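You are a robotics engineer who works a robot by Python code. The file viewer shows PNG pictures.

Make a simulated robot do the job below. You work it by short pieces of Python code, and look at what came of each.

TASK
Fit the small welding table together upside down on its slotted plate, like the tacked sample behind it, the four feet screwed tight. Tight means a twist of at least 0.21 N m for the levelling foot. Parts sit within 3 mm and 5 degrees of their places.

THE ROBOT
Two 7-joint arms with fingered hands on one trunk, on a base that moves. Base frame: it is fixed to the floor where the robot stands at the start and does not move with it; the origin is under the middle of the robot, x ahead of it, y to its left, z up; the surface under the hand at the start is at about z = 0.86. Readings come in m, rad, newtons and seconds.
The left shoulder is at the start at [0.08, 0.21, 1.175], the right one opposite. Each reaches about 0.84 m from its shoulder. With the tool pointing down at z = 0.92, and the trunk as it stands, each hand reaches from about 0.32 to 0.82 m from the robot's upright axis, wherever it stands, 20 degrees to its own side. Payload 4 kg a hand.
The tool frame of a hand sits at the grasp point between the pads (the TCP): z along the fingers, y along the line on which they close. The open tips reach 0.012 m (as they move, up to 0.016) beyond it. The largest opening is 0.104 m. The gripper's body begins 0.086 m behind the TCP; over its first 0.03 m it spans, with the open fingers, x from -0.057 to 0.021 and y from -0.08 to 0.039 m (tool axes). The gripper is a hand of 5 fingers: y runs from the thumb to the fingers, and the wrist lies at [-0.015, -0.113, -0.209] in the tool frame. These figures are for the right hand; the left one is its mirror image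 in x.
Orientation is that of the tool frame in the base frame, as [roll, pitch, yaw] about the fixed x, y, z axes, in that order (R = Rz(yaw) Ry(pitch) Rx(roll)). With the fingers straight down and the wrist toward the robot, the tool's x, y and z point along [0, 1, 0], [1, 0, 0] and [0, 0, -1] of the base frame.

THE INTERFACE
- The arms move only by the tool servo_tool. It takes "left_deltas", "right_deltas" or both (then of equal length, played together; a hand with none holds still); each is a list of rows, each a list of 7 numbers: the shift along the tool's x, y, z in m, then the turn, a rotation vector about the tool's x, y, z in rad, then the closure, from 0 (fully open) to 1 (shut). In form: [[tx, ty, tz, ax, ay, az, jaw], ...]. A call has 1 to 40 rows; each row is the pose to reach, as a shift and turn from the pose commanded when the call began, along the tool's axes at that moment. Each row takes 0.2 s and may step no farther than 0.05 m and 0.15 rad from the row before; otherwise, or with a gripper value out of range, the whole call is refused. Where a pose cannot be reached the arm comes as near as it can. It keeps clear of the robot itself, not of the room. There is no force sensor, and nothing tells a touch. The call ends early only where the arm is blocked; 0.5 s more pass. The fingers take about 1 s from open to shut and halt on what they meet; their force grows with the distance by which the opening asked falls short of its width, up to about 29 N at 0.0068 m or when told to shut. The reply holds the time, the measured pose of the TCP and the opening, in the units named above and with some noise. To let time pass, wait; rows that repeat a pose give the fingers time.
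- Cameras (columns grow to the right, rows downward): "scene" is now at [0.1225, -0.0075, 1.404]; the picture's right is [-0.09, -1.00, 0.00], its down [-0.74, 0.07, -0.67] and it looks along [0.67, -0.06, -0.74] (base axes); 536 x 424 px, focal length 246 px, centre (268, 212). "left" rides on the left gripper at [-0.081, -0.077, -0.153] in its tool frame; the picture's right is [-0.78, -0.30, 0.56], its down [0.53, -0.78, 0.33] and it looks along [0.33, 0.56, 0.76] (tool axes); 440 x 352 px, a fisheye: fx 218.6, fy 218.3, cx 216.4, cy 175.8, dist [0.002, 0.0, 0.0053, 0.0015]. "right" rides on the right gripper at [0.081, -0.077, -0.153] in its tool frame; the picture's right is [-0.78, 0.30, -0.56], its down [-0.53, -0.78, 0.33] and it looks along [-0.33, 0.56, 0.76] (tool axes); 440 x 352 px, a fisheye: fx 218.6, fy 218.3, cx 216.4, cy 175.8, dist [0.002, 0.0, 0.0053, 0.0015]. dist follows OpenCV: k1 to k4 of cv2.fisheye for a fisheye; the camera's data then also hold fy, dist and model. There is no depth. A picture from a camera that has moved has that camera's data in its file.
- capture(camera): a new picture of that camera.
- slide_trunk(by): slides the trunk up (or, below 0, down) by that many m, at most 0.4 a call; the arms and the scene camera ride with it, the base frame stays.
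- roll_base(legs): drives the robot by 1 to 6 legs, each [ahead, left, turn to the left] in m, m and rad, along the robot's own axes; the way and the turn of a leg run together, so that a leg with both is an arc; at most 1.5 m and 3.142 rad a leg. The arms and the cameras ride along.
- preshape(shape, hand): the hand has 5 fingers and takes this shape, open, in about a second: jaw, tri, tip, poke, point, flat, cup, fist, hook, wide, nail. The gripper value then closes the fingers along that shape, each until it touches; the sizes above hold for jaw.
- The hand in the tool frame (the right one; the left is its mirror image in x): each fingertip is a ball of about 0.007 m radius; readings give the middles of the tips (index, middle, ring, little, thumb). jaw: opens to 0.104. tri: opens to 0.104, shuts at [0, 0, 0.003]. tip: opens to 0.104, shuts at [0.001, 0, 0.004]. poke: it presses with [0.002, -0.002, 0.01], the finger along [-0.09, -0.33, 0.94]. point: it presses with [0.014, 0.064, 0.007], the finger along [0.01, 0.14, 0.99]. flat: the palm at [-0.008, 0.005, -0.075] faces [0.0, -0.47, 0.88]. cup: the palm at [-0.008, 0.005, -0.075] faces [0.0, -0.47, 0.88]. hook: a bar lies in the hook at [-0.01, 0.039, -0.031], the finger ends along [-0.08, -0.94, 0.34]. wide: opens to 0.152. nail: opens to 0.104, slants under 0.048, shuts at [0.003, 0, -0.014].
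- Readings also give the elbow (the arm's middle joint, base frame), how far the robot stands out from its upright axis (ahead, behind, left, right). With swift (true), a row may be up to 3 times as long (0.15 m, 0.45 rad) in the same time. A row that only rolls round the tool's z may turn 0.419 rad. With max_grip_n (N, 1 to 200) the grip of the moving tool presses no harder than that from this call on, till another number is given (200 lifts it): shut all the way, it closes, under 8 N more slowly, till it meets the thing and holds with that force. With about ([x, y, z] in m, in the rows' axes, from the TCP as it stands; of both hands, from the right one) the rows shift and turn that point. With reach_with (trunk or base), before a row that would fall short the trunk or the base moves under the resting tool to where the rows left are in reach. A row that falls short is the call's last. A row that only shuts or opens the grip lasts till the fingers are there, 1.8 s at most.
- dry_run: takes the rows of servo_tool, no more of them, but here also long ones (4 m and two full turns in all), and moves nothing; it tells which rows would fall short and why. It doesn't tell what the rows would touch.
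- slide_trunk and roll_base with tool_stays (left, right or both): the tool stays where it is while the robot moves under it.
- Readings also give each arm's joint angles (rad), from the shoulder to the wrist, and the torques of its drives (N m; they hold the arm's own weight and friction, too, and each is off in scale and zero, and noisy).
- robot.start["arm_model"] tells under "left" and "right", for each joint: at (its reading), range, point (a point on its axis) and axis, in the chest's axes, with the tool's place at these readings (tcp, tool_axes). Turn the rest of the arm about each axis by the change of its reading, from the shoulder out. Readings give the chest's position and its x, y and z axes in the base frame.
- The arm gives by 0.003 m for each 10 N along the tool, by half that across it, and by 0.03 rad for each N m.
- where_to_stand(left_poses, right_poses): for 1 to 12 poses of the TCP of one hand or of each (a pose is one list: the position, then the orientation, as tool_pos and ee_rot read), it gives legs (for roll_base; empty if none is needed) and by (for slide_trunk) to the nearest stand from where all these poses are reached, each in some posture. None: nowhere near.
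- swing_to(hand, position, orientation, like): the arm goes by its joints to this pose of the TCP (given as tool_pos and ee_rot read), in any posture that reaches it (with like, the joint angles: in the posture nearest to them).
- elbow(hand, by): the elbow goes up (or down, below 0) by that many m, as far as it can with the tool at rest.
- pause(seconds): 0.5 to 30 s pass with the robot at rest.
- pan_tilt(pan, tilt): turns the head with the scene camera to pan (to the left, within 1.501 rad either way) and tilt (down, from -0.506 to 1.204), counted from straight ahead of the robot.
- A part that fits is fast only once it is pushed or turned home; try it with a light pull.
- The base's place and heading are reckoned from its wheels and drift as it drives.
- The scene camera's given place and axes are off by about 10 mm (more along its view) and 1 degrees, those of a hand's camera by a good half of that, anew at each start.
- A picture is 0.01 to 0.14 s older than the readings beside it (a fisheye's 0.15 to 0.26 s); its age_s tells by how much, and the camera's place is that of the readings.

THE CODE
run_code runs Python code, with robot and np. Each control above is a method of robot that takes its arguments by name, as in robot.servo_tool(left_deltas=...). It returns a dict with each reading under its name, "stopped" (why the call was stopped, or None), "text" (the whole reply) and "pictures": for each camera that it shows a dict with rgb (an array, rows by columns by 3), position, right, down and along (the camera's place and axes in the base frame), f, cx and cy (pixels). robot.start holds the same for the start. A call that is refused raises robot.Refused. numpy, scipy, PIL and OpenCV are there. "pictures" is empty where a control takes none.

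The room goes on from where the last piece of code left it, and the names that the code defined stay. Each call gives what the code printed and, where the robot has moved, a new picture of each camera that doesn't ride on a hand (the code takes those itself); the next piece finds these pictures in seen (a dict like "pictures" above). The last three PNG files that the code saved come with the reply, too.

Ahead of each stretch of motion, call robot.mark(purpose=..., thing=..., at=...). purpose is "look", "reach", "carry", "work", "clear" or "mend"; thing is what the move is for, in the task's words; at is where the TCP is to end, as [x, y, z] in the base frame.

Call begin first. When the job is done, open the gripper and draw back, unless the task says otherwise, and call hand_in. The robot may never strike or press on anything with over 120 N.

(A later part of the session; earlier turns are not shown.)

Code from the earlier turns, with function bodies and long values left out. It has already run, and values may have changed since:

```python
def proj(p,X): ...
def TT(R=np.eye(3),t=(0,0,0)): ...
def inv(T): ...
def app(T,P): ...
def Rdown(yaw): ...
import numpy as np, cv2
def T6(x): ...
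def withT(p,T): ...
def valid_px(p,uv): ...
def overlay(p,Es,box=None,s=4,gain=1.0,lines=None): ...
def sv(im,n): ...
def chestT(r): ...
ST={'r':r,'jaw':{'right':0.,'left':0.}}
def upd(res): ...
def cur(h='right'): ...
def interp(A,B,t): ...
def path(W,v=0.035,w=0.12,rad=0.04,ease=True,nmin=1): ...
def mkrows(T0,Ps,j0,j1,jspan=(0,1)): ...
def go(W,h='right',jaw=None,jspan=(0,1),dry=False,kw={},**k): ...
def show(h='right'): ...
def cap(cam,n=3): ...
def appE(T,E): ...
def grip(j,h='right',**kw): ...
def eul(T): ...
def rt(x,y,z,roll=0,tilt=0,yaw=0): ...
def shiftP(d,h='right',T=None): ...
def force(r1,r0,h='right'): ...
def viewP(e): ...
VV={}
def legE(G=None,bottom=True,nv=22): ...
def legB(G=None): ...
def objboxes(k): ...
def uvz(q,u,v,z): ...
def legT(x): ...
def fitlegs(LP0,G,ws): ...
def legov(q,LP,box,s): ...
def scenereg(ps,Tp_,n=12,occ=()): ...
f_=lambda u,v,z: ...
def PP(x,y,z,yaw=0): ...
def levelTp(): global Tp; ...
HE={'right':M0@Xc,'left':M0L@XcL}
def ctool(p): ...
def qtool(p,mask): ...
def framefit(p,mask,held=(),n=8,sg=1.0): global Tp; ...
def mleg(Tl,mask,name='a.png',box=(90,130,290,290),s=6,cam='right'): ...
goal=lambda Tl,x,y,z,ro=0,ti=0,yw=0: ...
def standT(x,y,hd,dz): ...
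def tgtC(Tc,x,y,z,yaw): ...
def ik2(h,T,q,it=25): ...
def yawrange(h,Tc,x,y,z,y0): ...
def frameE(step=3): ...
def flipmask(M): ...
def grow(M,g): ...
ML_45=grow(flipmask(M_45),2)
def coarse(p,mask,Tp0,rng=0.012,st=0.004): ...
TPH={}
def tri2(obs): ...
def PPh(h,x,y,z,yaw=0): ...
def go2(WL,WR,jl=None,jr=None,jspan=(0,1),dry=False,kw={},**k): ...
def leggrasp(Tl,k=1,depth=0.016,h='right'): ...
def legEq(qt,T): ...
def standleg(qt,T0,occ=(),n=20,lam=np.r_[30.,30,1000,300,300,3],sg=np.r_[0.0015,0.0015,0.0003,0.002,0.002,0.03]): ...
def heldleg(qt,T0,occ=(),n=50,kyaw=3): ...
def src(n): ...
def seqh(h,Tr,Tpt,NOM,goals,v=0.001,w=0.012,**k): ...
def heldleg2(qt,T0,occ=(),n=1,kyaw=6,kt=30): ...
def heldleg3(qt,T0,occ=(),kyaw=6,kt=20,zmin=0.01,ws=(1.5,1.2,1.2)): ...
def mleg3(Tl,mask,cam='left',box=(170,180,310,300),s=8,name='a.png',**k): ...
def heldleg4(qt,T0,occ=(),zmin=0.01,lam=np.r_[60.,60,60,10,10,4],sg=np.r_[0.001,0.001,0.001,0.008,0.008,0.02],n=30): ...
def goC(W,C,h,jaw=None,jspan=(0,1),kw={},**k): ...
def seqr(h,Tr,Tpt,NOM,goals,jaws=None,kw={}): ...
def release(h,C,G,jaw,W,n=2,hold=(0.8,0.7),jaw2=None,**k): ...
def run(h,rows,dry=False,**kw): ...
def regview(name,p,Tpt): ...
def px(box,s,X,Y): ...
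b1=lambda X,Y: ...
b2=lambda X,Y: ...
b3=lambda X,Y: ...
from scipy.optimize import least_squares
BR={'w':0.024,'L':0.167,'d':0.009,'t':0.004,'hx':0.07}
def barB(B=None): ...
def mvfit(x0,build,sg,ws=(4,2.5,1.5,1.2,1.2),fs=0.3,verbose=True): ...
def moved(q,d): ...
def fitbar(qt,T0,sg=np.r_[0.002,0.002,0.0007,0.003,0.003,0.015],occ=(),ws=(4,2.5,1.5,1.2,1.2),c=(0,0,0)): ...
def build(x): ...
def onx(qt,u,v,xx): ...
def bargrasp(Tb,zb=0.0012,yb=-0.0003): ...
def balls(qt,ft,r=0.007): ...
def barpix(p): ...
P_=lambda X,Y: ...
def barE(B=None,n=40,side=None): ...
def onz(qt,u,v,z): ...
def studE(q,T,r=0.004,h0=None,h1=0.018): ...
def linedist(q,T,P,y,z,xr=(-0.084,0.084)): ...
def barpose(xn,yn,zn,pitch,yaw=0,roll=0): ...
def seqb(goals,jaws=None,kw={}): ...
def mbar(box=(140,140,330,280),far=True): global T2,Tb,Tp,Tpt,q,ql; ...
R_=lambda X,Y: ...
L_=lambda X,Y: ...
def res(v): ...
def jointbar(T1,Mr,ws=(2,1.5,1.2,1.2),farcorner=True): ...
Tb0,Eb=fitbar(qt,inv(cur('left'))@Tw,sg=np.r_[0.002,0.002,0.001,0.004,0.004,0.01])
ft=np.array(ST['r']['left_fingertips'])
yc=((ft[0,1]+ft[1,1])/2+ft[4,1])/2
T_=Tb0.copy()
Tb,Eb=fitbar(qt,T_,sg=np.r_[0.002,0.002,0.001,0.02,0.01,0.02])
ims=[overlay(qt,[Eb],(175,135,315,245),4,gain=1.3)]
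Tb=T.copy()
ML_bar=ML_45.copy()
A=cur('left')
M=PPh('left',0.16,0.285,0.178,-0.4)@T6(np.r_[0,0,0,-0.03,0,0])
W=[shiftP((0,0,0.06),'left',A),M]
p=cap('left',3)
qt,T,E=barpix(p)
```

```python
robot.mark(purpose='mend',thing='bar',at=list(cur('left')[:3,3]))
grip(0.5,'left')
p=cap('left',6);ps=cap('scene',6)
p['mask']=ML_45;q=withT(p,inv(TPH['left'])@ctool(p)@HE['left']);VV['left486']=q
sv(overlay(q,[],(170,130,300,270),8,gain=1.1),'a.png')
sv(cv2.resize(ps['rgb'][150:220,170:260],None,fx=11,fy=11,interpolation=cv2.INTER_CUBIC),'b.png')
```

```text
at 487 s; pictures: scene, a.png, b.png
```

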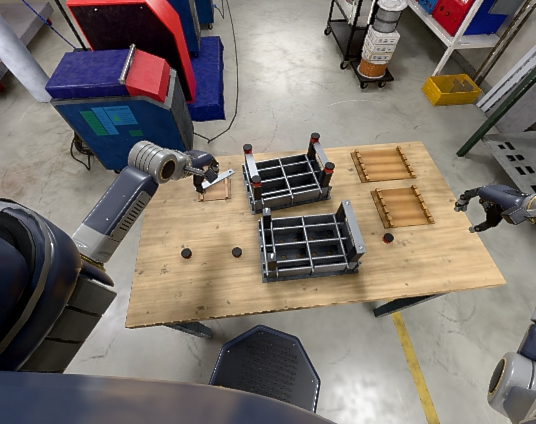

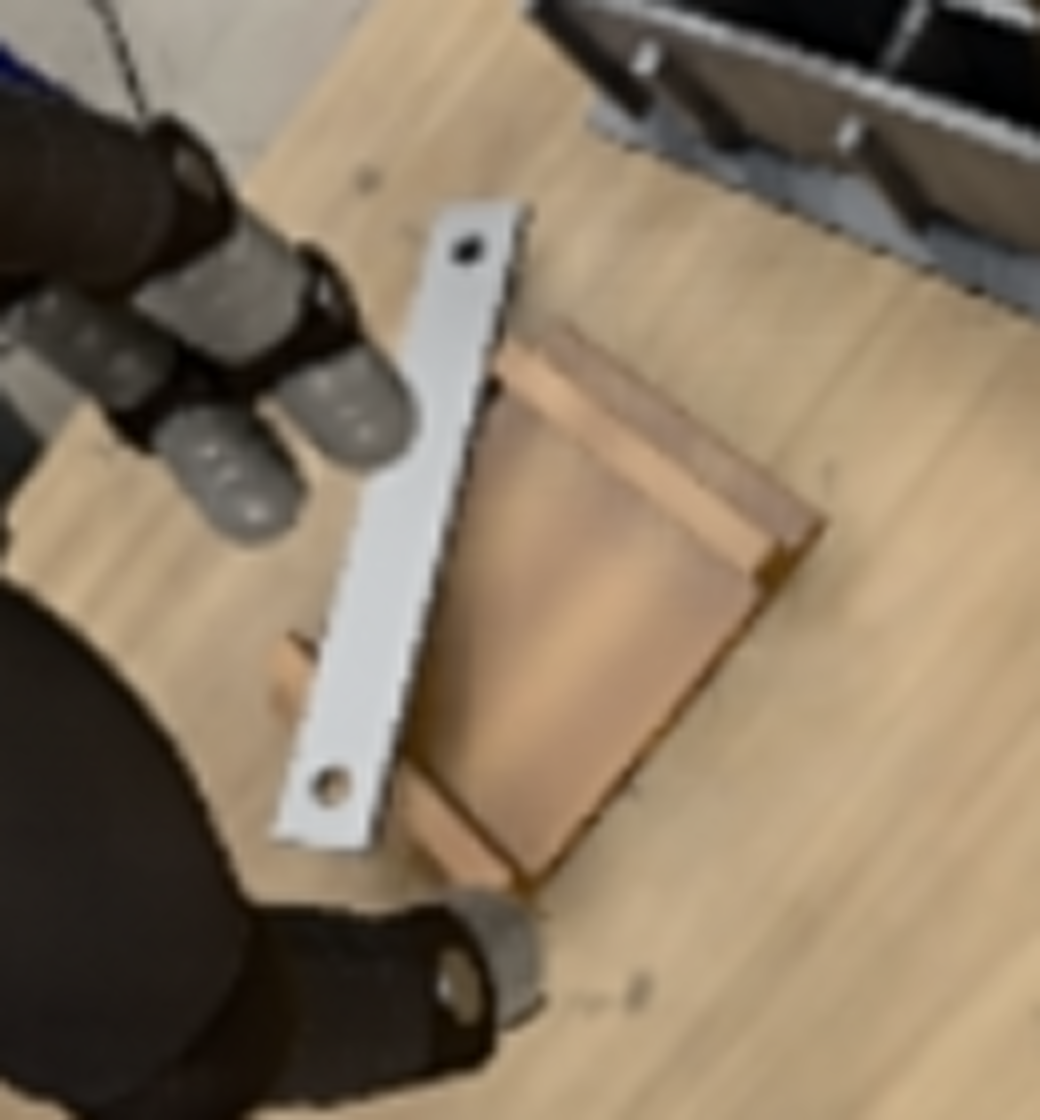

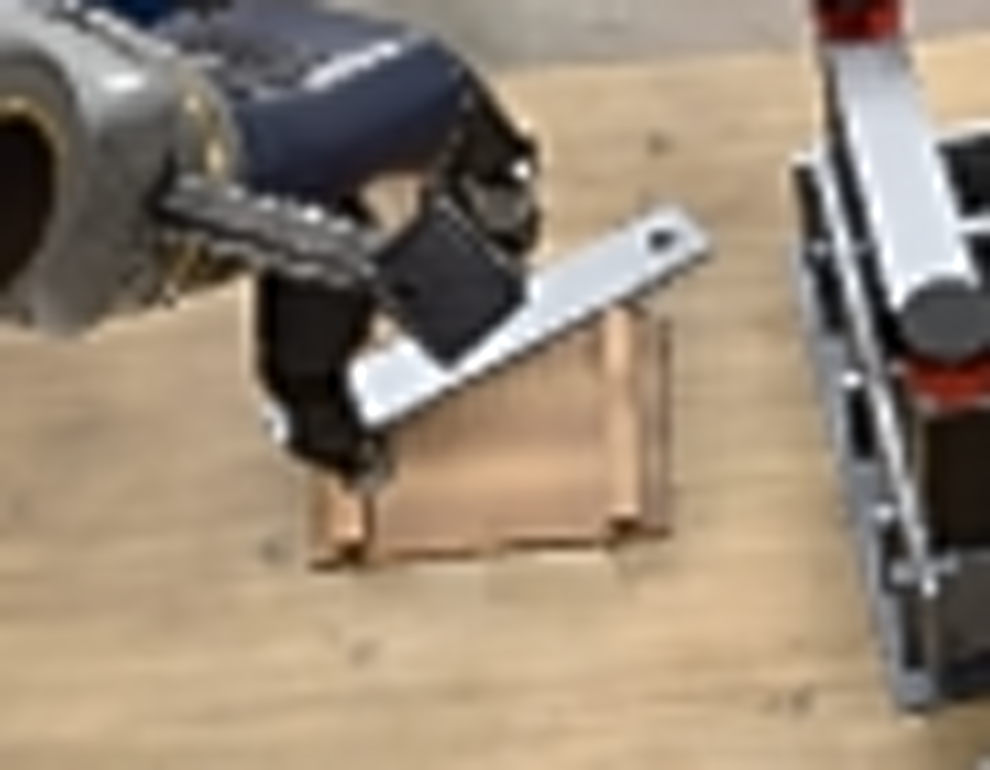

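```python
P_=lambda X,Y:np.array(px((170,130),8,X,Y))
def res(v):
    T=rt(v[0],v[1],v[2],v[3],v[4],v[5]);b=BR['w']/2-0.0003;a=BR['L']/2;t=BR['t']
    u=proj(q,app(T,np.array([[-a,-b,t],[-a,b,t],[a,-b,t],[a,b,t],[-0.07,0,t],[0.07,0,t]])))
    lo=app(T,np.array([[-a,0,0]]))[0]
    return np.r_[(u-np.array([P_(440,203),P_(525,202),P_(272,838),P_(370,848),P_(467,250),P_(331,787)])).ravel(),v[3]/0.05]
r=least_squares(res,[0.3,0.29,0.005,0,-0.1,2.0]);print(r.fun.round(1),(r.x*1000).round(1))
T1=rt(*r.x);E=barE()
x,sd=mvfit(np.zeros(6),lambda x:[(q,appE(T1@T6(x),E))],np.r_[0.003,0.003,0.003,0.05,0.05,0.02],ws=(2,1.5,1.2));TB2=T1@T6(x);print(eul(TB2),(sd*1000).round(1))
print('ends',(app(TB2,np.array([[-0.084,0,0],[0,0,0],[0.084,0,0]]))*1000).round(1))
for nm,XY in dict(board_near_right=(828,520),board_near_left=(525,885),board_far_right=(572,322),rail_r_near=(768,560),rail_r_far=(505,350),rail_l_far=(285,650)).items():
    print(nm,[ (uvz(q,*P_(*XY),z)*1000).round(0).tolist() for z in (0.0,0.01)])
sv(overlay(q,[appE(TB2,E)],(170,130,300,270),8,gain=1.1),'a.png')
```

```text
[ 0.1  0.7 -0.3 -0.5  0.3  0.  -0.7  0.2  0.3 -0.2  0.4 -0.2 -0.4] [ 302.4  294.     8.7  -21.6 -133.7 2186.1]
98 pts 0.15 px
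[ 301.9  294.1    9.5  -33.8 -128.9 2180.1] [ 0.7  1.4  1.8 14.9 12.6  9.4]
ends [[349.8 226.   -1.3]
 [301.9 294.1   9.5]
 [253.9 362.2  20.3]]
board_near_right [[218.0, 238.0, 0.0], [213.0, 238.0, 10.0]]
board_near_left [[221.0, 340.0, 0.0], [215.0, 337.0, 10.0]]
board_far_right [[304.0, 237.0, 0.0], [297.0, 237.0, 10.0]]
rail_r_near [[224.0, 252.0, 0.0], [218.0, 252.0, 10.0]]
rail_r_far [[316.0, 252.0, 0.0], [308.0, 252.0, 10.0]]
rail_l_far [[314.0, 344.0, 0.0], [306.0, 341.0, 10.0]]
at 487 s; pictures: a.png
```

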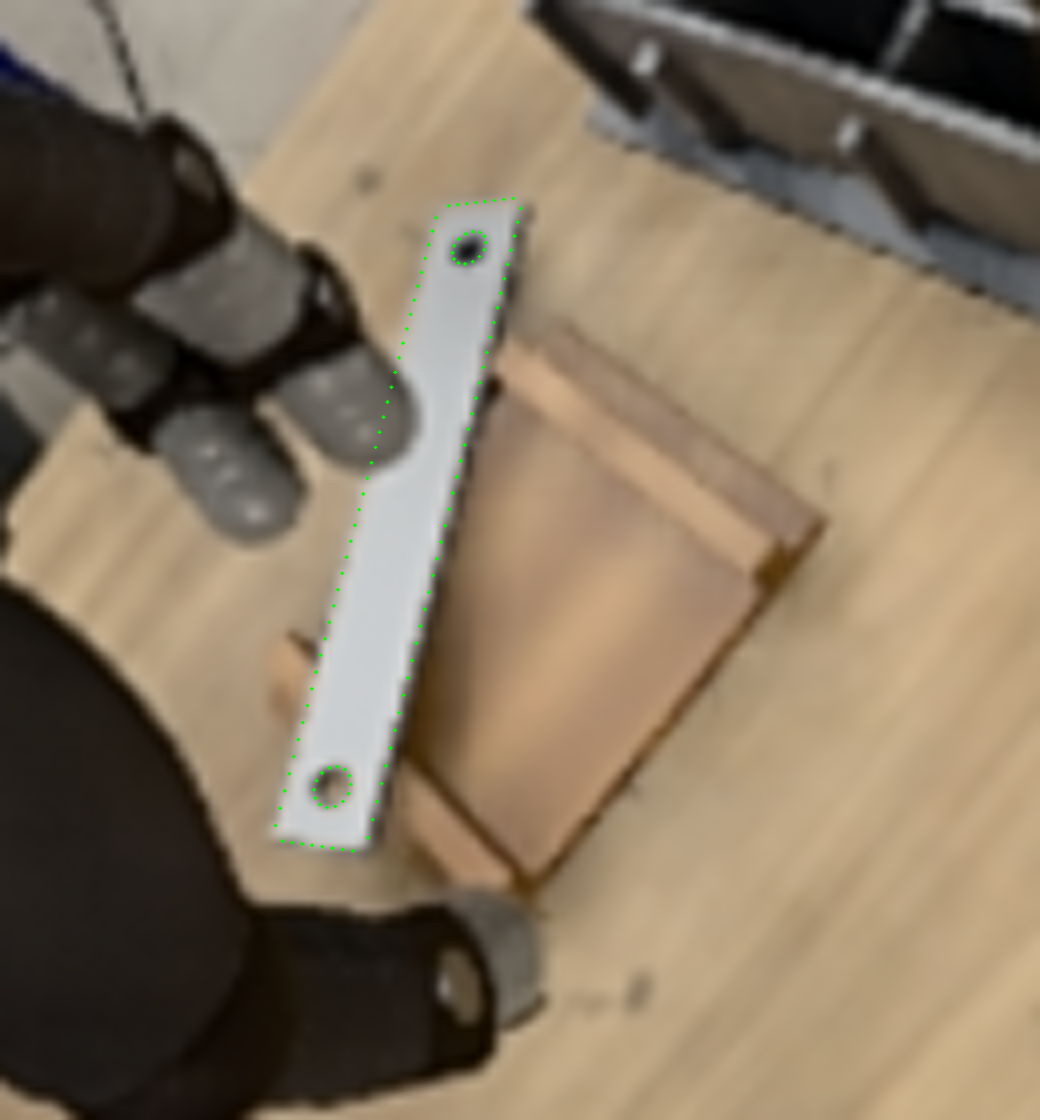

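```python
A=cur('left');TH=TPH['left']
def facepose(x,y,z,beta,yaw):
    """hand rolled about its x by beta from straight down, fingers under"""
    return TH@TT(Rdown(yaw),(x,y,z))@T6(np.r_[0,0,0,-beta,0,0])
print((inv(TH)@facepose(0,0.12,0.13,np.pi/2,np.pi/2)).round(2))
for sgn in (1,-1):
  for beta in (1.1,1.3,np.pi/2):
    G=TH@TT(Rdown(np.pi/2),(0,0.12,0.135))@T6(np.r_[0,0,0,sgn*beta,0,0])
    Rm=(inv(TH)@G)[:3,:3]
    if Rm[2,1]>0: continue
    W=[PPh('left',0.30,0.294,0.06,0.4),PPh('left',0.2,0.3,0.2,0.6),TT(t=(0,0,0.06))@G,G]
    t=robot.dry_run(left_deltas=mkrows(A,W,0.6,0.6))['text'];print(sgn,round(beta,2),Rm.round(2).T.tolist(),t[:330].split('\n')[0])
q7=np.array(ST['r']['left_joint angles']);print(q7)
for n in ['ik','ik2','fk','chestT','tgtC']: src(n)
```

```text
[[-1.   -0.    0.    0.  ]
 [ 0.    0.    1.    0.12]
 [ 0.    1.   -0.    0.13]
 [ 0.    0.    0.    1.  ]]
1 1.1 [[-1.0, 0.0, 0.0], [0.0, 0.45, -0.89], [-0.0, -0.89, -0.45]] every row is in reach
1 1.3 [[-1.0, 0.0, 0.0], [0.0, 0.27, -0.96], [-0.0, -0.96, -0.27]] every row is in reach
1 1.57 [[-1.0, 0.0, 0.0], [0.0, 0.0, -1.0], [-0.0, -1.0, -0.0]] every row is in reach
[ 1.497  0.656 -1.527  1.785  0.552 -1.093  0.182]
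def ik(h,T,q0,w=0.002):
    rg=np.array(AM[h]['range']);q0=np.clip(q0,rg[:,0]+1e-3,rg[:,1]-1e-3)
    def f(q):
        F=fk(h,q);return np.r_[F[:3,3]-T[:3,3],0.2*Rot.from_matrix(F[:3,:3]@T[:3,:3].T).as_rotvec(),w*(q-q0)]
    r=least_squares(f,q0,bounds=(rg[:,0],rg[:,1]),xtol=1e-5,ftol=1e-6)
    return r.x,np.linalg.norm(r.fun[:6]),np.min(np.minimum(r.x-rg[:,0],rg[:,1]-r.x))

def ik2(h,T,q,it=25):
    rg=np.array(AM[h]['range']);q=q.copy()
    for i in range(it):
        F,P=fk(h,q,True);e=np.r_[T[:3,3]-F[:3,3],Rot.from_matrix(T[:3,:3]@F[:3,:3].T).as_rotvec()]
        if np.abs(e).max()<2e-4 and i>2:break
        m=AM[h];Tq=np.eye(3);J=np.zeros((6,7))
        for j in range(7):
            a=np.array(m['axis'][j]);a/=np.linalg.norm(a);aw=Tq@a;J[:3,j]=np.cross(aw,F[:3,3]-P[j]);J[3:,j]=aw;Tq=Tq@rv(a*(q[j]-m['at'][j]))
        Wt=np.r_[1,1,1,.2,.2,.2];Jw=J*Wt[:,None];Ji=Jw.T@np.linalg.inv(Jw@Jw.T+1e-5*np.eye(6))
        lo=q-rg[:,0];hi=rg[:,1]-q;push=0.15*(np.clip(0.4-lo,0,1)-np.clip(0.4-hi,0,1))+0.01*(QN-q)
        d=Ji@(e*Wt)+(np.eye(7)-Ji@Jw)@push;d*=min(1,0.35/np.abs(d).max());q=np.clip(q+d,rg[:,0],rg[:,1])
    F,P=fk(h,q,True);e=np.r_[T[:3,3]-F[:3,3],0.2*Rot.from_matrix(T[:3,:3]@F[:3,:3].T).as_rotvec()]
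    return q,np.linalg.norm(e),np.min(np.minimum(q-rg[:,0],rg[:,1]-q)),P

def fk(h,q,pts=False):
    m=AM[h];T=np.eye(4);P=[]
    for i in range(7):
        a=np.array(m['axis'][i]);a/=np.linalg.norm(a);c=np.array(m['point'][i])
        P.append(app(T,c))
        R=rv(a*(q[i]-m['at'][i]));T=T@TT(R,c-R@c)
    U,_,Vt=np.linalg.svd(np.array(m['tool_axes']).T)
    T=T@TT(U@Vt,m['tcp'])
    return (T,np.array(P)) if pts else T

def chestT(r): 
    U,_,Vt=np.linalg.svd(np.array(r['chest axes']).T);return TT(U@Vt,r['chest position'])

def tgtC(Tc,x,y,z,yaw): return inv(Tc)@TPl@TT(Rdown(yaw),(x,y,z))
at 487 s; pictures: scene
```

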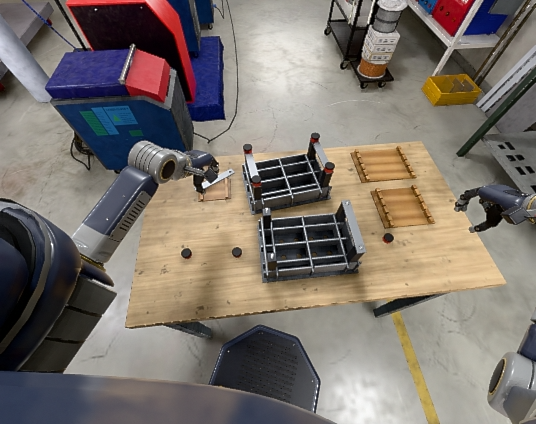

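```python
Tc=chestT(ST['r']);q7=np.array(ST['r']['left_joint angles'])
def convpose(c,yaw,roll=0.22): return TH@TT(Rdown(yaw),c)@T6(np.r_[0,0,0,roll,0,0])
G=convpose((0.304,0.294,0.011),0.61)
print((inv(TH)@G).round(3))
tips=np.array([[-9,19,4],[9,19,4],[0,-19.5,3]])/1000
print('tips',(app(inv(TH)@G,tips)*1000).round(1),'cam',(app(inv(TH)@G,HE['left'][:3,3])*1000).round(0))
Gp=TH@TT(Rdown(np.pi/2),(0,0.12,0.135))@T6(np.r_[0,0,0,np.pi/2,0,0])
Gf=PPh('left',0.389,0.313,0.012,0)
for dz in (0,-0.06,-0.12,-0.16):
    Tc2=TT(t=(0,0,dz))@Tc
    for nm,T_ in (('grasp',G),('place',Gp),('farfoot',Gf)):
        qq=q7.copy()
        for s in np.linspace(0.1,1,10): qq,e,m,P=ik2('left',inv(Tc2)@interp(TT(t=(0,0,dz))@cur('left'),T_,s),qq)
        print(dz,nm,qq.round(2),round(e*1000,1),round(m,2),'elbow',(app(inv(TH)@Tc2,P[3])*1000).round(0))
# sample foot in the left hand's frame
q1=VV['left421'];q2=VV['left435'];q3=VV['left382']
print(tri2([(q2,739/2.7-.5,182/2.7-.5),(q3,647/2.5-.5,116/2.5-.5)]))
print(uvz(q2,739/2.7-.5,182/2.7-.5,0.153))
```

```text
[[-0.573  0.8   -0.179  0.304]
 [ 0.82   0.559 -0.125  0.294]
 [ 0.    -0.218 -0.976  0.011]
 [ 0.     0.     0.     1.   ]]
tips [[323.6 296.7   3. ]
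 [313.3 311.5   3. ]
 [287.9 282.7  12.3]] cam [312. 202. 181.]
0 grasp [ 0.39  0.91 -0.88  0.31  0.32 -0.89  1.1 ] 0.0 0.28 elbow [-23. 353. 355.]
0 place [ 1.4  -0.24 -0.83  1.63  0.73 -1.65  1.38] 0.0 0.36 elbow [-310.  272.  261.]
0 farfoot [ 0.22  1.12 -0.69  0.03  1.11 -0.25 -0.34] 205.6 0.0 elbow [ 10. 304. 404.]
-0.06 grasp [ 0.53  0.89 -0.89  0.64  0.29 -1.13  1.09] 0.0 0.6 elbow [-31. 384. 290.]
-0.06 place [ 1.33 -0.21 -0.83  1.82  0.78 -1.74  1.57] 0.0 0.26 elbow [-308.  285.  198.]
-0.06 farfoot [ 0.47  1.03 -0.92  0.23  0.71 -0.54  0.2 ] 0.0 0.19 elbow [ -3. 374. 324.]
-0.12 grasp [ 0.59  0.92 -0.89  0.83  0.3  -1.31  1.07] 0.0 0.7 elbow [-29. 399. 237.]
-0.12 place [ 1.25 -0.1  -0.84  1.97  0.89 -1.8   1.81] 0.0 0.2 elbow [-292.  315.  132.]
-0.12 farfoot [ 0.61  1.03 -0.95  0.55  0.6  -0.76  0.32] 0.0 0.51 elbow [-11. 408. 264.]
-0.16 grasp [ 0.61  0.96 -0.88  0.92  0.31 -1.42  1.06] 0.0 0.59 elbow [-24. 405. 206.]
-0.16 place [ 1.18  0.01 -0.83  2.06  0.98 -1.83  2.  ] 0.0 0.18 elbow [-270.  341.   89.]
-0.16 farfoot [ 0.65  1.05 -0.95  0.67  0.58 -0.88  0.34] 0.0 0.63 elbow [-11. 419. 230.]
(array([0.3067, 0.1612, 0.1594]), [[0.2, -0.8], [-0.2, 0.6]])
[0.3137 0.1604 0.153 ]
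at 487 s; pictures: none, as the robot has not moved
```

```python
robot.mark(purpose='mend',thing='bar',at=list(G[:3,3]))
upd(robot.slide_trunk(by=-0.08));show('left');show('right')
Ga=TT(t=(0,0,0.03))@G
A=cur('left');Mid=interp(A,Ga,0.7);Mid[2,3]+=0.015
print(go([Mid,Ga],'left',dry=True,v=0.025,w=0.11,rad=0.03)[:30])
go([Mid,Ga],'left',jaw=0.65,v=0.025,w=0.11,rad=0.03)
show('left');print(np.array(ST['r']['left_fingertips'])[[0,1,4]].ravel()*1000)
p=cap('left',6);qt=qtool(p,ML_bar)
TB2c=TT(t=(0.002,0,-0.003))@TB2
Tb,Eb=fitbar(qt,inv(ctool(p))@TH@TB2c,sg=np.r_[0.004,0.004,0.003,0.04,0.02,0.02],ws=(7,5,4,2.5,1.5,1.2,1.2))
print('bar in P',eul(inv(TH)@ctool(p)@Tb))
sv(overlay(qt,[appE(Tb,barE())],(140,100,350,300),5,gain=1.1),'a.png')
sv(cv2.resize(p['rgb'],None,fx=2.5,fy=2.5,interpolation=cv2.INTER_CUBIC),'b.png')
```

```text
left P: [153.7 281.3  94.2] rpy [  0.17  -2.1  -22.65] open 51.4 q [ 1.5   0.66 -1.54  1.79  0.55 -1.09  0.19] tau [ 1.   7.   3.3  4.8 -0.3  0.8  0. ] elbow [-0.2   0.51  0.23] t 488.2
right P: [ -42.3 -378.9  131.5] rpy [ 0.29  0.03 -0.07] open 42.2 q [ 0.94  0.71 -0.67  1.34  0.82 -1.37 -0.61] tau [ 1.  11.   0.9  5.7  0.4  0.8  0. ] elbow [-0.39 -0.23  0.23] t 488.2
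every row is in reach
left fin
left P: [299.1 290.4  38.1] rpy [ 0.   12.87 34.71] open 37.0 q [ 0.62  0.95 -1.02  0.82  0.39 -1.28  1.12] tau [ 0.8 15.   2.4  4.8 -0.6  0.1  0.1] elbow [-0.03  0.41  0.28] t 490.9
[ -8.9  24.9   4.2   8.2  25.    4.1   0.3 -26.1   3.1]
72 pts 0.14 px
bar moved [ 3.2 -1.9 -1.4 15.7  0.  -5.6] sd [ 0.2  0.4  1.5 30.9 15.4  3.7]
bar in P [ 303.6  298.     5.6  -17.5 -128.9 2176.6]
at 491 s; pictures: scene, a.png, b.png
```

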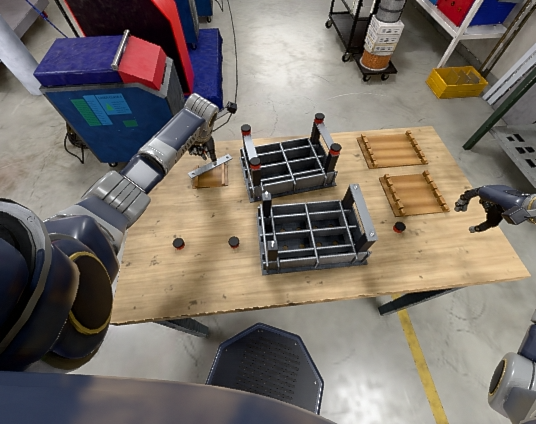

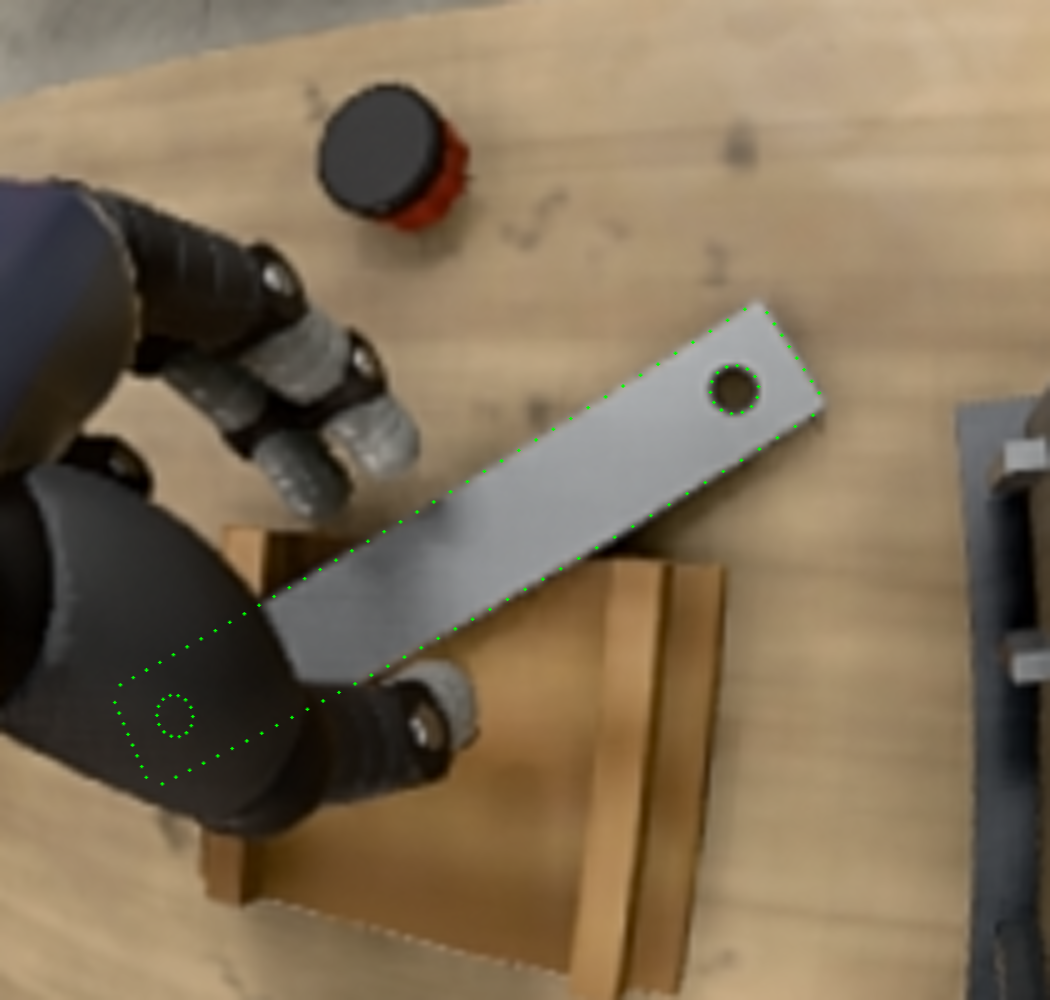

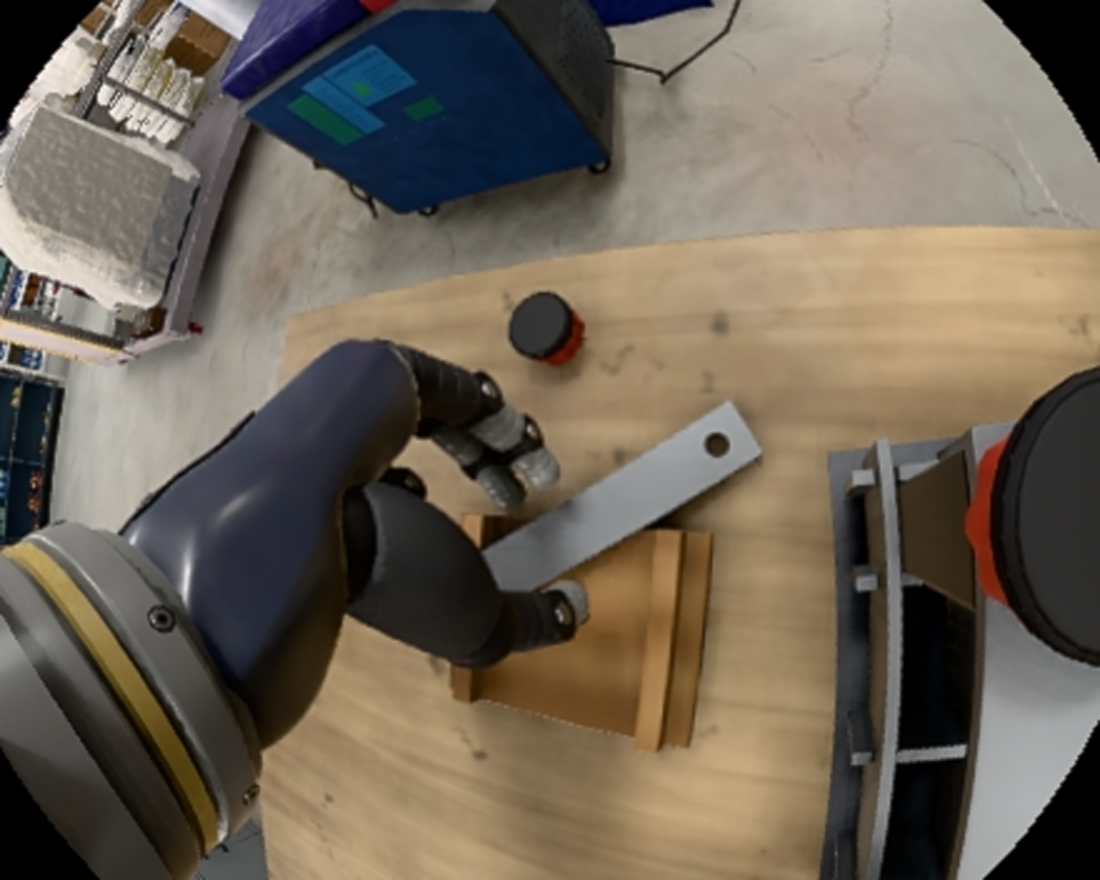

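```python
p['mask']=ML_bar;q5=withT(p,inv(TH)@ctool(p)@HE['left']);VV['left491']=q5;q4=VV['left486']
T1=inv(TH)@ctool(p)@Tb;E=barE()
E5=E[valid_px(q5,proj(q5,app(T1,E[:,:3])))]
x,sd=mvfit(np.r_[np.zeros(6),0.0,0.003,-0.002,0,0,0],lambda x:[(q5,appE(T1@T6(x[:6]),E5)),(moved(q4,x[6:]),appE(T1@T6(x[:6]),E))],np.r_[0.003,0.003,0.003,0.05,0.03,0.02,0.003,0.003,0.003,0.004,0.004,0.004],ws=(4,2.5,1.5,1.2,1.2))
TB2=T1@T6(x[:6]);print(eul(TB2),(x[6:]*1000).round(1),(sd*1000).round(1))
print('corners',(app(TB2,np.array([[-0.0837,0.012,0],[-0.0837,-0.012,0],[0,0.012,0],[0,-0.012,0],[0.058,0.012,0],[0.043,-0.012,0]]))*1000).round(1))
q4m=moved(q4,x[6:]);P5=lambda X,Y:px((140,100),5,X,Y);P4=lambda X,Y:px((170,130),8,X,Y)
print('board far right',tri2([(q5,)+P5(724,566),(q4m,)+P4(572,322)]))
print('board near right',tri2([(q5,)+P5(680,993),(q4m,)+P4(828,520)]))
print('rail r far top',tri2([(q5,)+P5(665,562),(q4m,)+P4(535,345)]))
print('knot',tri2([(q5,)+P5(740,148),(q4m,)+P4(368,180)]))
print('board edge',(uvz(q5,*P5(300,533),0.0)*1000).round(1),(uvz(q5,*P5(600,557),0.0)*1000).round(1))
print('far foot',(uvz(q5,*P5(381,150),0.015)*1000).round(1))
print('sample foot',[(uvz(q5,1120/2.5,515/2.5,z)*1000).round(1) for z in (0.15,0.155)],(q5['position']*1000).round(1))
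```

```text
171 pts 0.14 px
[ 303.7  298.2    4.7  -35.  -119.8 2172.2] [ 0.9  3.6 -3.1 -0.5  0.3  0.4] [ 0.1  0.3  1.1 13.8  8.7  2.8  1.4  1.5  1.5  3.5  3.4  3.6]
corners [[341.1 223.1  -5.7]
 [360.9 236.7  -4.8]
 [293.8 291.4   4.3]
 [313.6 305.    5.2]
 [261.  338.8  11.3]
 [289.3 340.1  10.3]]
board far right (array([ 0.3087,  0.2411, -0.0075]), [[0.7, 0.2], [-0.3, 0.2]])
board near right (array([ 0.2196,  0.2408, -0.0052]), [[-0.9, -0.3], [0.4, -0.4]])
rail r far top (array([ 0.3087,  0.2514, -0.001 ]), [[1.2, 0.4], [-0.6, 0.4]])
knot (array([ 0.3966,  0.2421, -0.0094]), [[0.2, 0.1], [-0.1, 0.1]])
board edge [308.3 336.8   0. ] [309.1 265.8   0. ]
far foot [392.5 316.   15. ]
sample foot [array([314.7, 164.4, 150. ]), array([314.6, 167.4, 155. ])] [312.8 201.  210.3]
at 491 s; pictures: none, as the robot has not moved
```

```python
A=cur('left');yawb=np.arctan2(TB2[1,0],TB2[0,0])-np.pi/2
us=np.array([-np.sin(yawb),np.cos(yawb),0]);uw=np.array([np.cos(yawb),np.sin(yawb),0])
# TCP so that finger centres are at z=2.3 and the pinch is centred on the bar
c=TB2[:3,3]-0.003*us+0.0012*uw;c[2]=0.0023+0.0041*np.cos(0.22)+0.019*np.sin(0.22)
G0=convpose(c,yawb,0.22);print(c,yawb,(app(inv(TH)@G0,tips)*1000).round(1))
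r0=ST['r'];Tw=TH@TB2
Ps=path([A,TT(t=(0,0,0.014))@G0,G0],v=0.006,rad=0.004)
run('left',mkrows(A,Ps,0.65,0.69,(0.4,1)))
print('F',force(ST['r'],r0,'left'),'off',eul(inv(G0)@cur('left')))
ft=np.array(ST['r']['left_fingertips'])[[0,1,4]];print(ft.ravel()*1000)
p=cap('left',5);qt=qtool(p,ML_bar)
Tb0,Eb=fitbar(qt,inv(cur('left'))@Tw,sg=np.r_[0.002,0.002,0.0015,0.006,0.004,0.01])
print('tips in bar frame',(app(inv(Tb0),ft)*1000).round(1))
sv(overlay(qt,[appE(Tb0,barE()),balls(qt,ft)],(140,110,330,280),6,gain=1.2),'a.png')
```

```text
[0.3064 0.2964 0.0104] 0.6056368390502116 [[326.1 299.1   2.4]
 [315.8 313.9   2.4]
 [290.2 285.2  11.8]]
F [-0.2 -0.6 -4.6] off [-0.3 -1.  -0.3 -7.7 -3.7 -3.8]
[ -9.1  23.1   4.4   8.3  23.2   2.9   0.1 -24.1   3.1]
72 pts 0.18 px
bar moved [ 1.3  3.3 -0.5 -2.   2.5 -3.9] sd [0.1 0.1 0.5 5.9 3.7 2. ]
tips in bar frame [[-13.8 -25.3  -1.8]
 [  3.7 -25.6  -2.5]
 [ -3.7  20.2   9.9]]
at 493 s; pictures: scene, a.png
```

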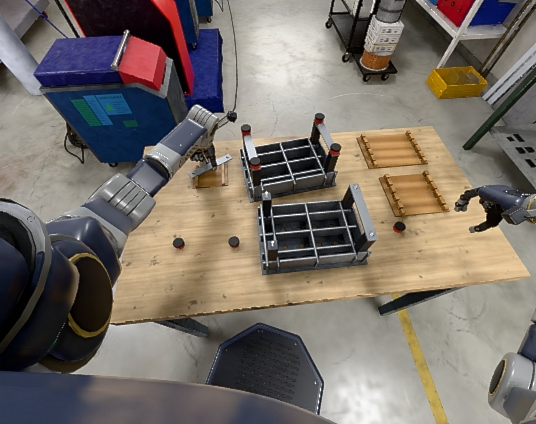

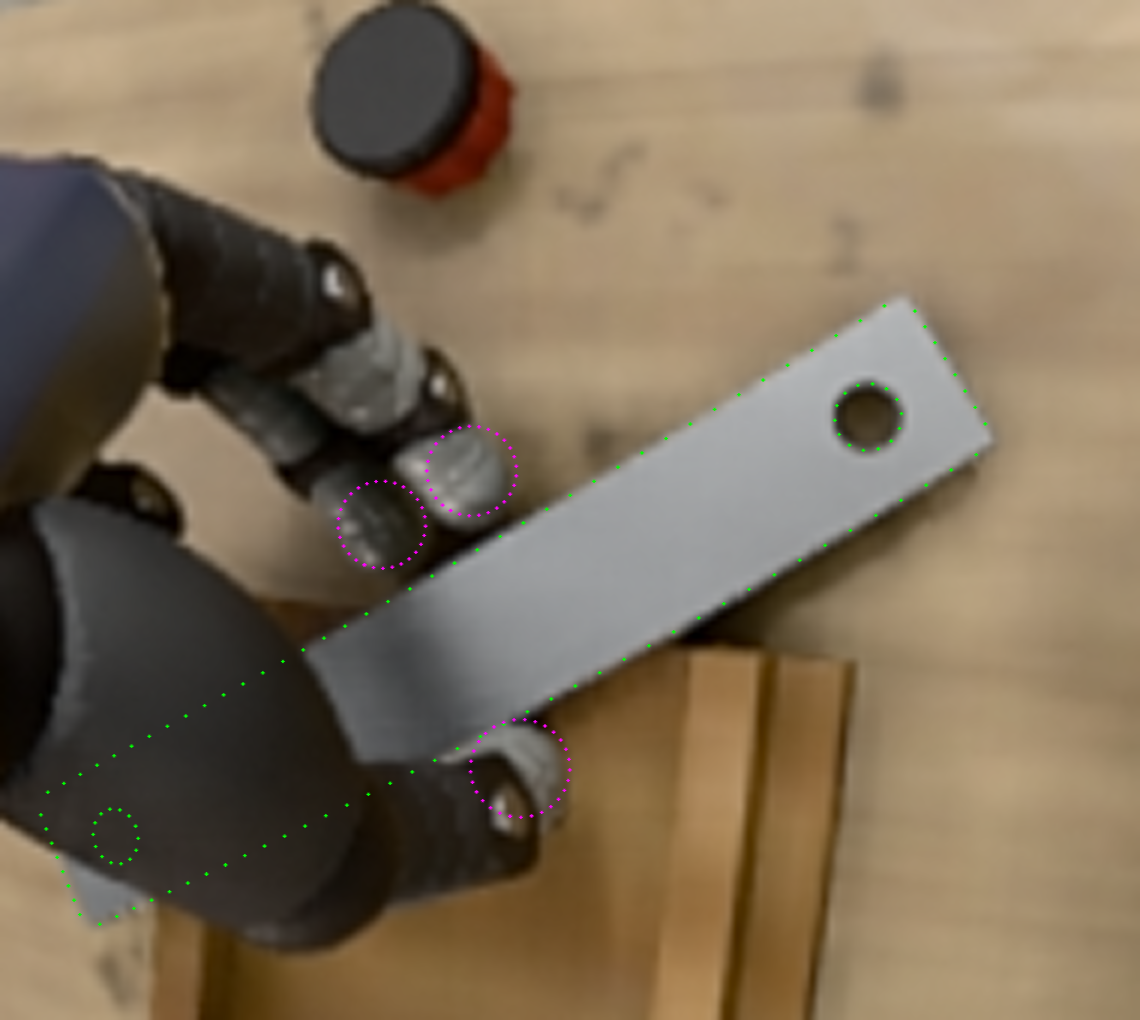

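```python
A0=cur('left');piv=np.array([0,0.019,0.004]);Rb=TH[:3,:3]
def convrow(dw,dz,droll):
    T=A0@TT(t=piv)@T6(np.r_[0,0,0,droll,0,0])@TT(t=-piv);return TT(t=Rb@(uw*dw+np.array([0,0,dz])))@T
def convrun(sched,C,**kw):
    Ps=[convrow(a/1000,b/1000,c) for a,b,c,g in sched];rows=mkrows(C,Ps,0.7,0.7)
    for r_,s in zip(rows,sched): r_[6]=min(1.0,1-s[3]/104)
    run('left',rows,**kw);return Ps[-1]
robot.mark(purpose='work',thing='bar',at=list(A0[:3,3]))
C=convrun([(0,1.0,-0.03,28.8),(0,1.3,-0.055,25.4),(0.5,1.8,-0.055,22),(1.5,3.0,-0.055,18.5),(2.5,5.0,-0.055,15),(2.5,5.5,-0.055,15)],A0,max_grip_n=6)
print('F',force(ST['r'],r0,'left'),'off',eul(inv(C)@cur('left')))
ft=np.array(ST['r']['left_fingertips'])[[0,1,4]];print(ft.ravel()*1000,ST['r']['left_gripper_width'])
p=cap('left',5);qt=qtool(p,ML_bar)
sv(overlay(qt,[appE(inv(cur('left'))@A0@Tb0,barE()),balls(qt,ft)],(140,110,330,280),6,gain=1.2),'a.png')
```

```text
F [-0.  -0.1 -1.4] off [ 0.4  1.3  1.3  7.   2.8 -1.5]
[ -7.6  17.4   3.5   8.6  15.6   3.1   0.1 -16.1   1.7] 0.0213
at 495 s; pictures: scene, a.png
```

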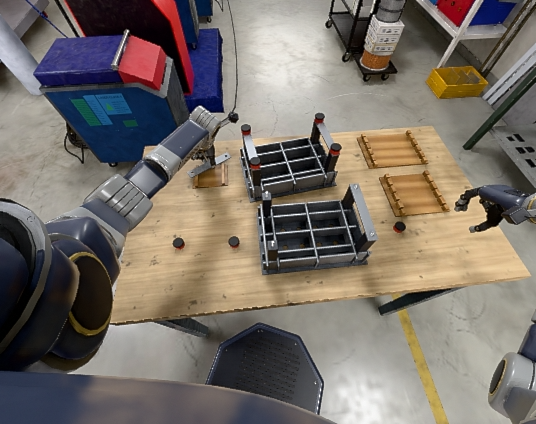

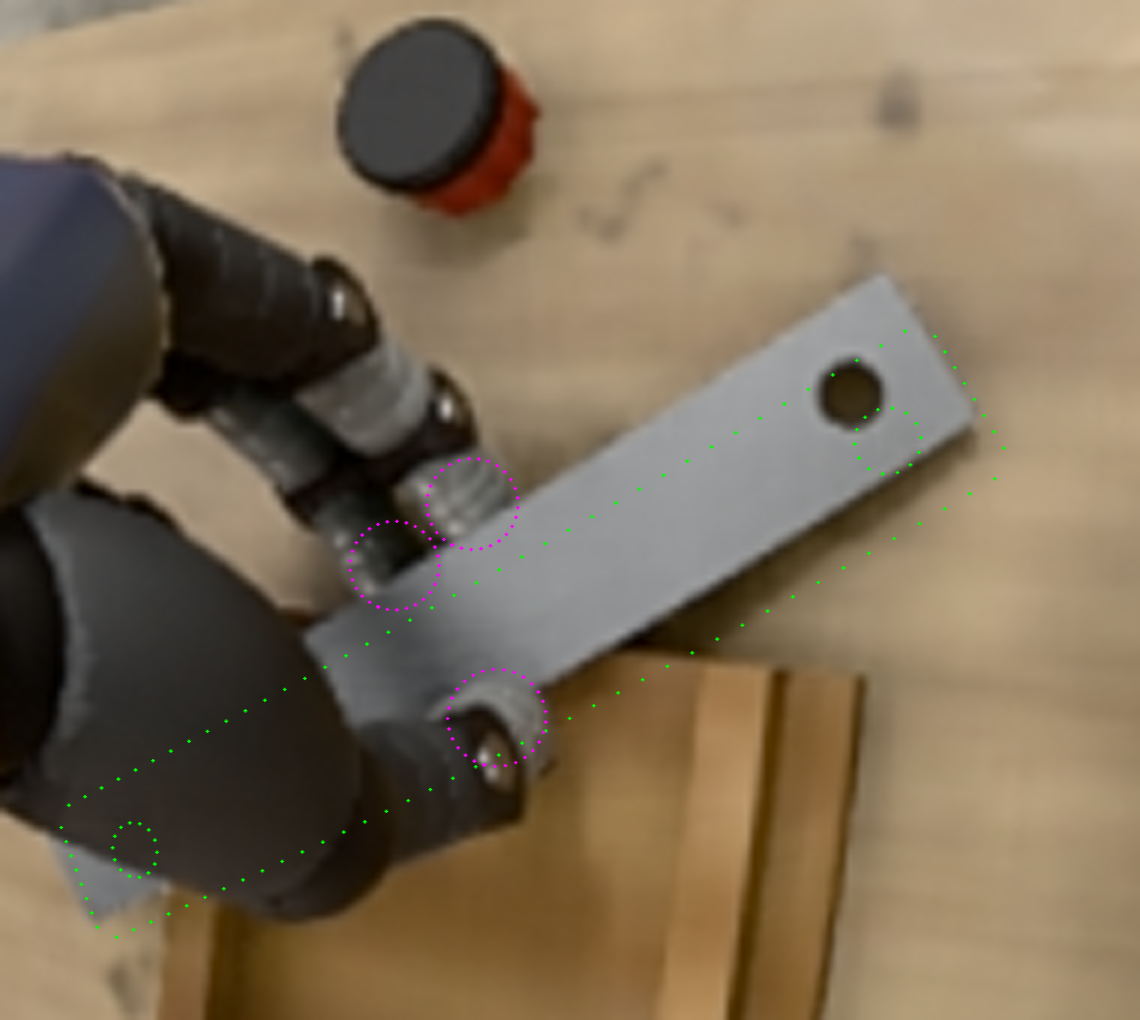

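```python
def manualbar(qt,T0,pts,lines=(),sg=None):
    a=BR['L']/2;b=BR['w']/2-0.0003;t=BR['t']
    K=dict(nf=[-a,-b,t],nn=[-a,b,t],h=[-0.07,0,t],fn=[a,b,t],ff=[a,-b,t],h2=[0.07,0,t])
    def res(v):
        T=T0@T6(v);o=[(proj(qt,app(T,np.array([K[k]])))[0]-np.array(P)) for k,P in pts.items()]
        o+=[[linedist(qt,T,np.array(P),s*b,t)] for s,P in lines]
        return np.r_[np.concatenate(o),v/(sg if sg is not None else np.r_[0.01,0.01,0.01,1,0.3,0.3])]
    r=least_squares(res,np.zeros(6));print('manual',r.fun[:-6].round(1),(r.x*1000).round(1));return T0@T6(r.x)
P6=lambda X,Y:px((140,110),6,X,Y)
Tg=inv(cur('left'))@A0@Tb0
T1=manualbar(qt,Tg,dict(nf=P6(884,271),nn=P6(977,417),h=P6(851,394),fn=P6(93,922)),[(-1,P6(310,628)),(1,P6(560,678))])
ML_bar[258:268,146:172]=False;qt=qtool(p,ML_bar)
Tb,Eb=fitbar(qt,T1,sg=np.r_[0.002,0.002,0.002,0.1,0.03,0.03],ws=(2,1.5,1.2))
print('bar in P',eul(inv(TH)@cur('left')@Tb),'in tool',eul(Tb));print('tips in bar frame',(app(inv(Tb),ft)*1000).round(1))
sv(overlay(qt,[appE(Tb,barE()),balls(qt,ft)],(140,110,330,280),6,gain=1.2),'a.png')
```

```text
manual [ 0.1 -0.1  0.1  0.1 -0.1  0.3 -0.   0.1  0.5 -0.8] [   1.4   -6.4    3.2 -236.4    6.9   26.9]
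75 pts 0.12 px
bar moved [ -0.1   0.2  -0.9  33.3 -14.1   3.1] sd [ 0.1  0.2  0.5 60.5  9.8  1.7]
bar in P [ 304.9  301.8    7.  -241.7 -122.8 2175.1] in tool [    5.2     0.7     7.    406.   3017.8 -3134.5]
tips in bar frame [[-13.  -16.8  -1.9]
 [  3.2 -15.2  -2.7]
 [ -3.7  13.3  12. ]]
at 495 s; pictures: a.png
```

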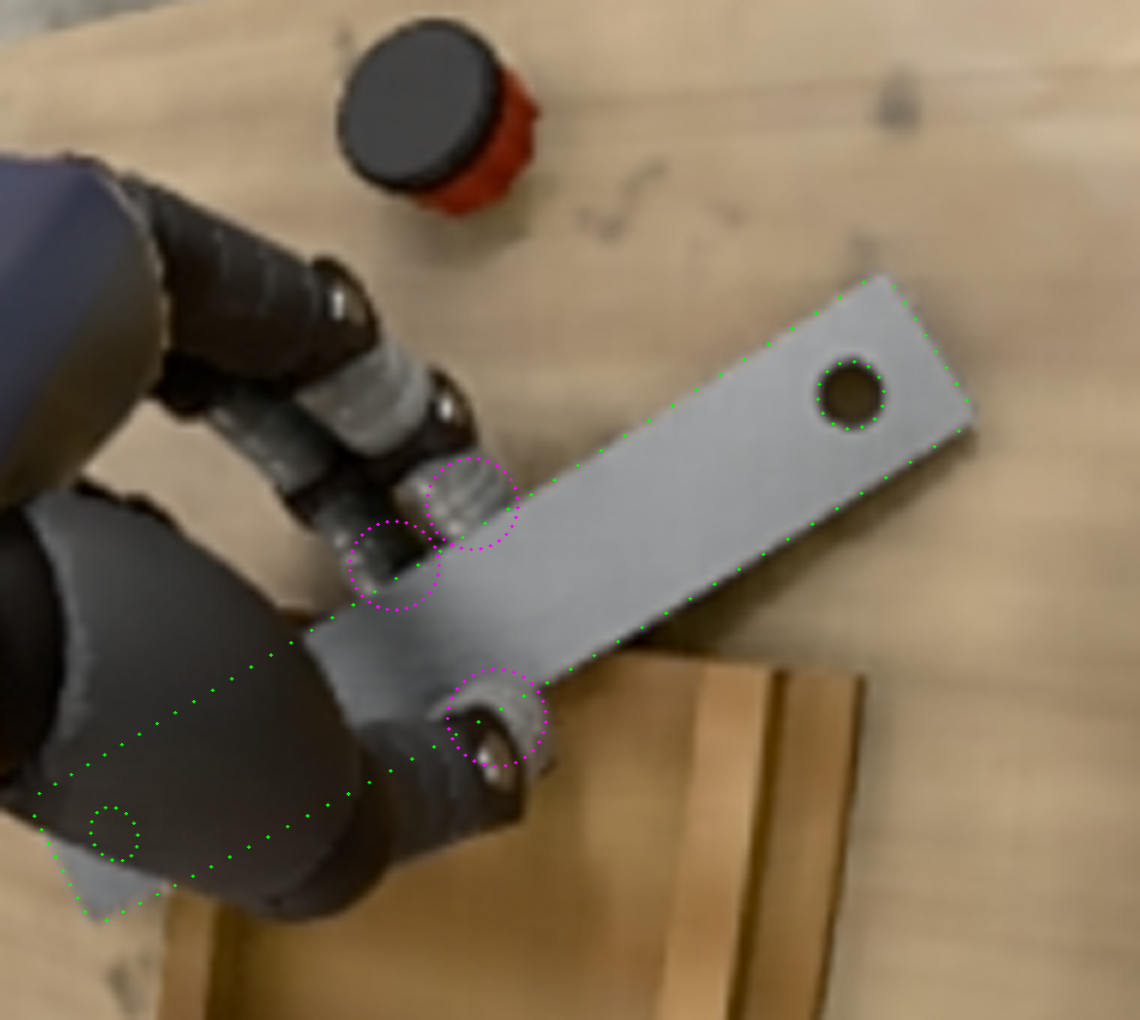

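```python
C=convrun([(2.5,6.2,-0.055,0),(2.7,7.0,-0.055,0),(2.9,8.0,-0.055,0),(3.1,9.0,-0.055,0),(3.3,10.0,-0.055,0),(3.5,11.0,-0.055,0),(3.7,12.0,-0.055,0)],C,max_grip_n=8)
print('F',force(ST['r'],r0,'left'),'off',eul(inv(C)@cur('left')))
ft=np.array(ST['r']['left_fingertips'])[[0,1,4]];print(ft.ravel()*1000,ST['r']['left_gripper_width'])
p=cap('left',5);qt=qtool(p,ML_bar)
sv(overlay(qt,[balls(qt,ft)],(140,110,330,280),6,gain=1.2),'a.png')
```

```text
F [ 0.2 -0.1  0.8] off [ 1.8  2.4  2.7  7.   4.8 -1.8]
[-8.2 10.1  3.2  9.1  7.1  2.5  0.3 -8.   1.7] 0.0096
at 497 s; pictures: scene, a.png
```

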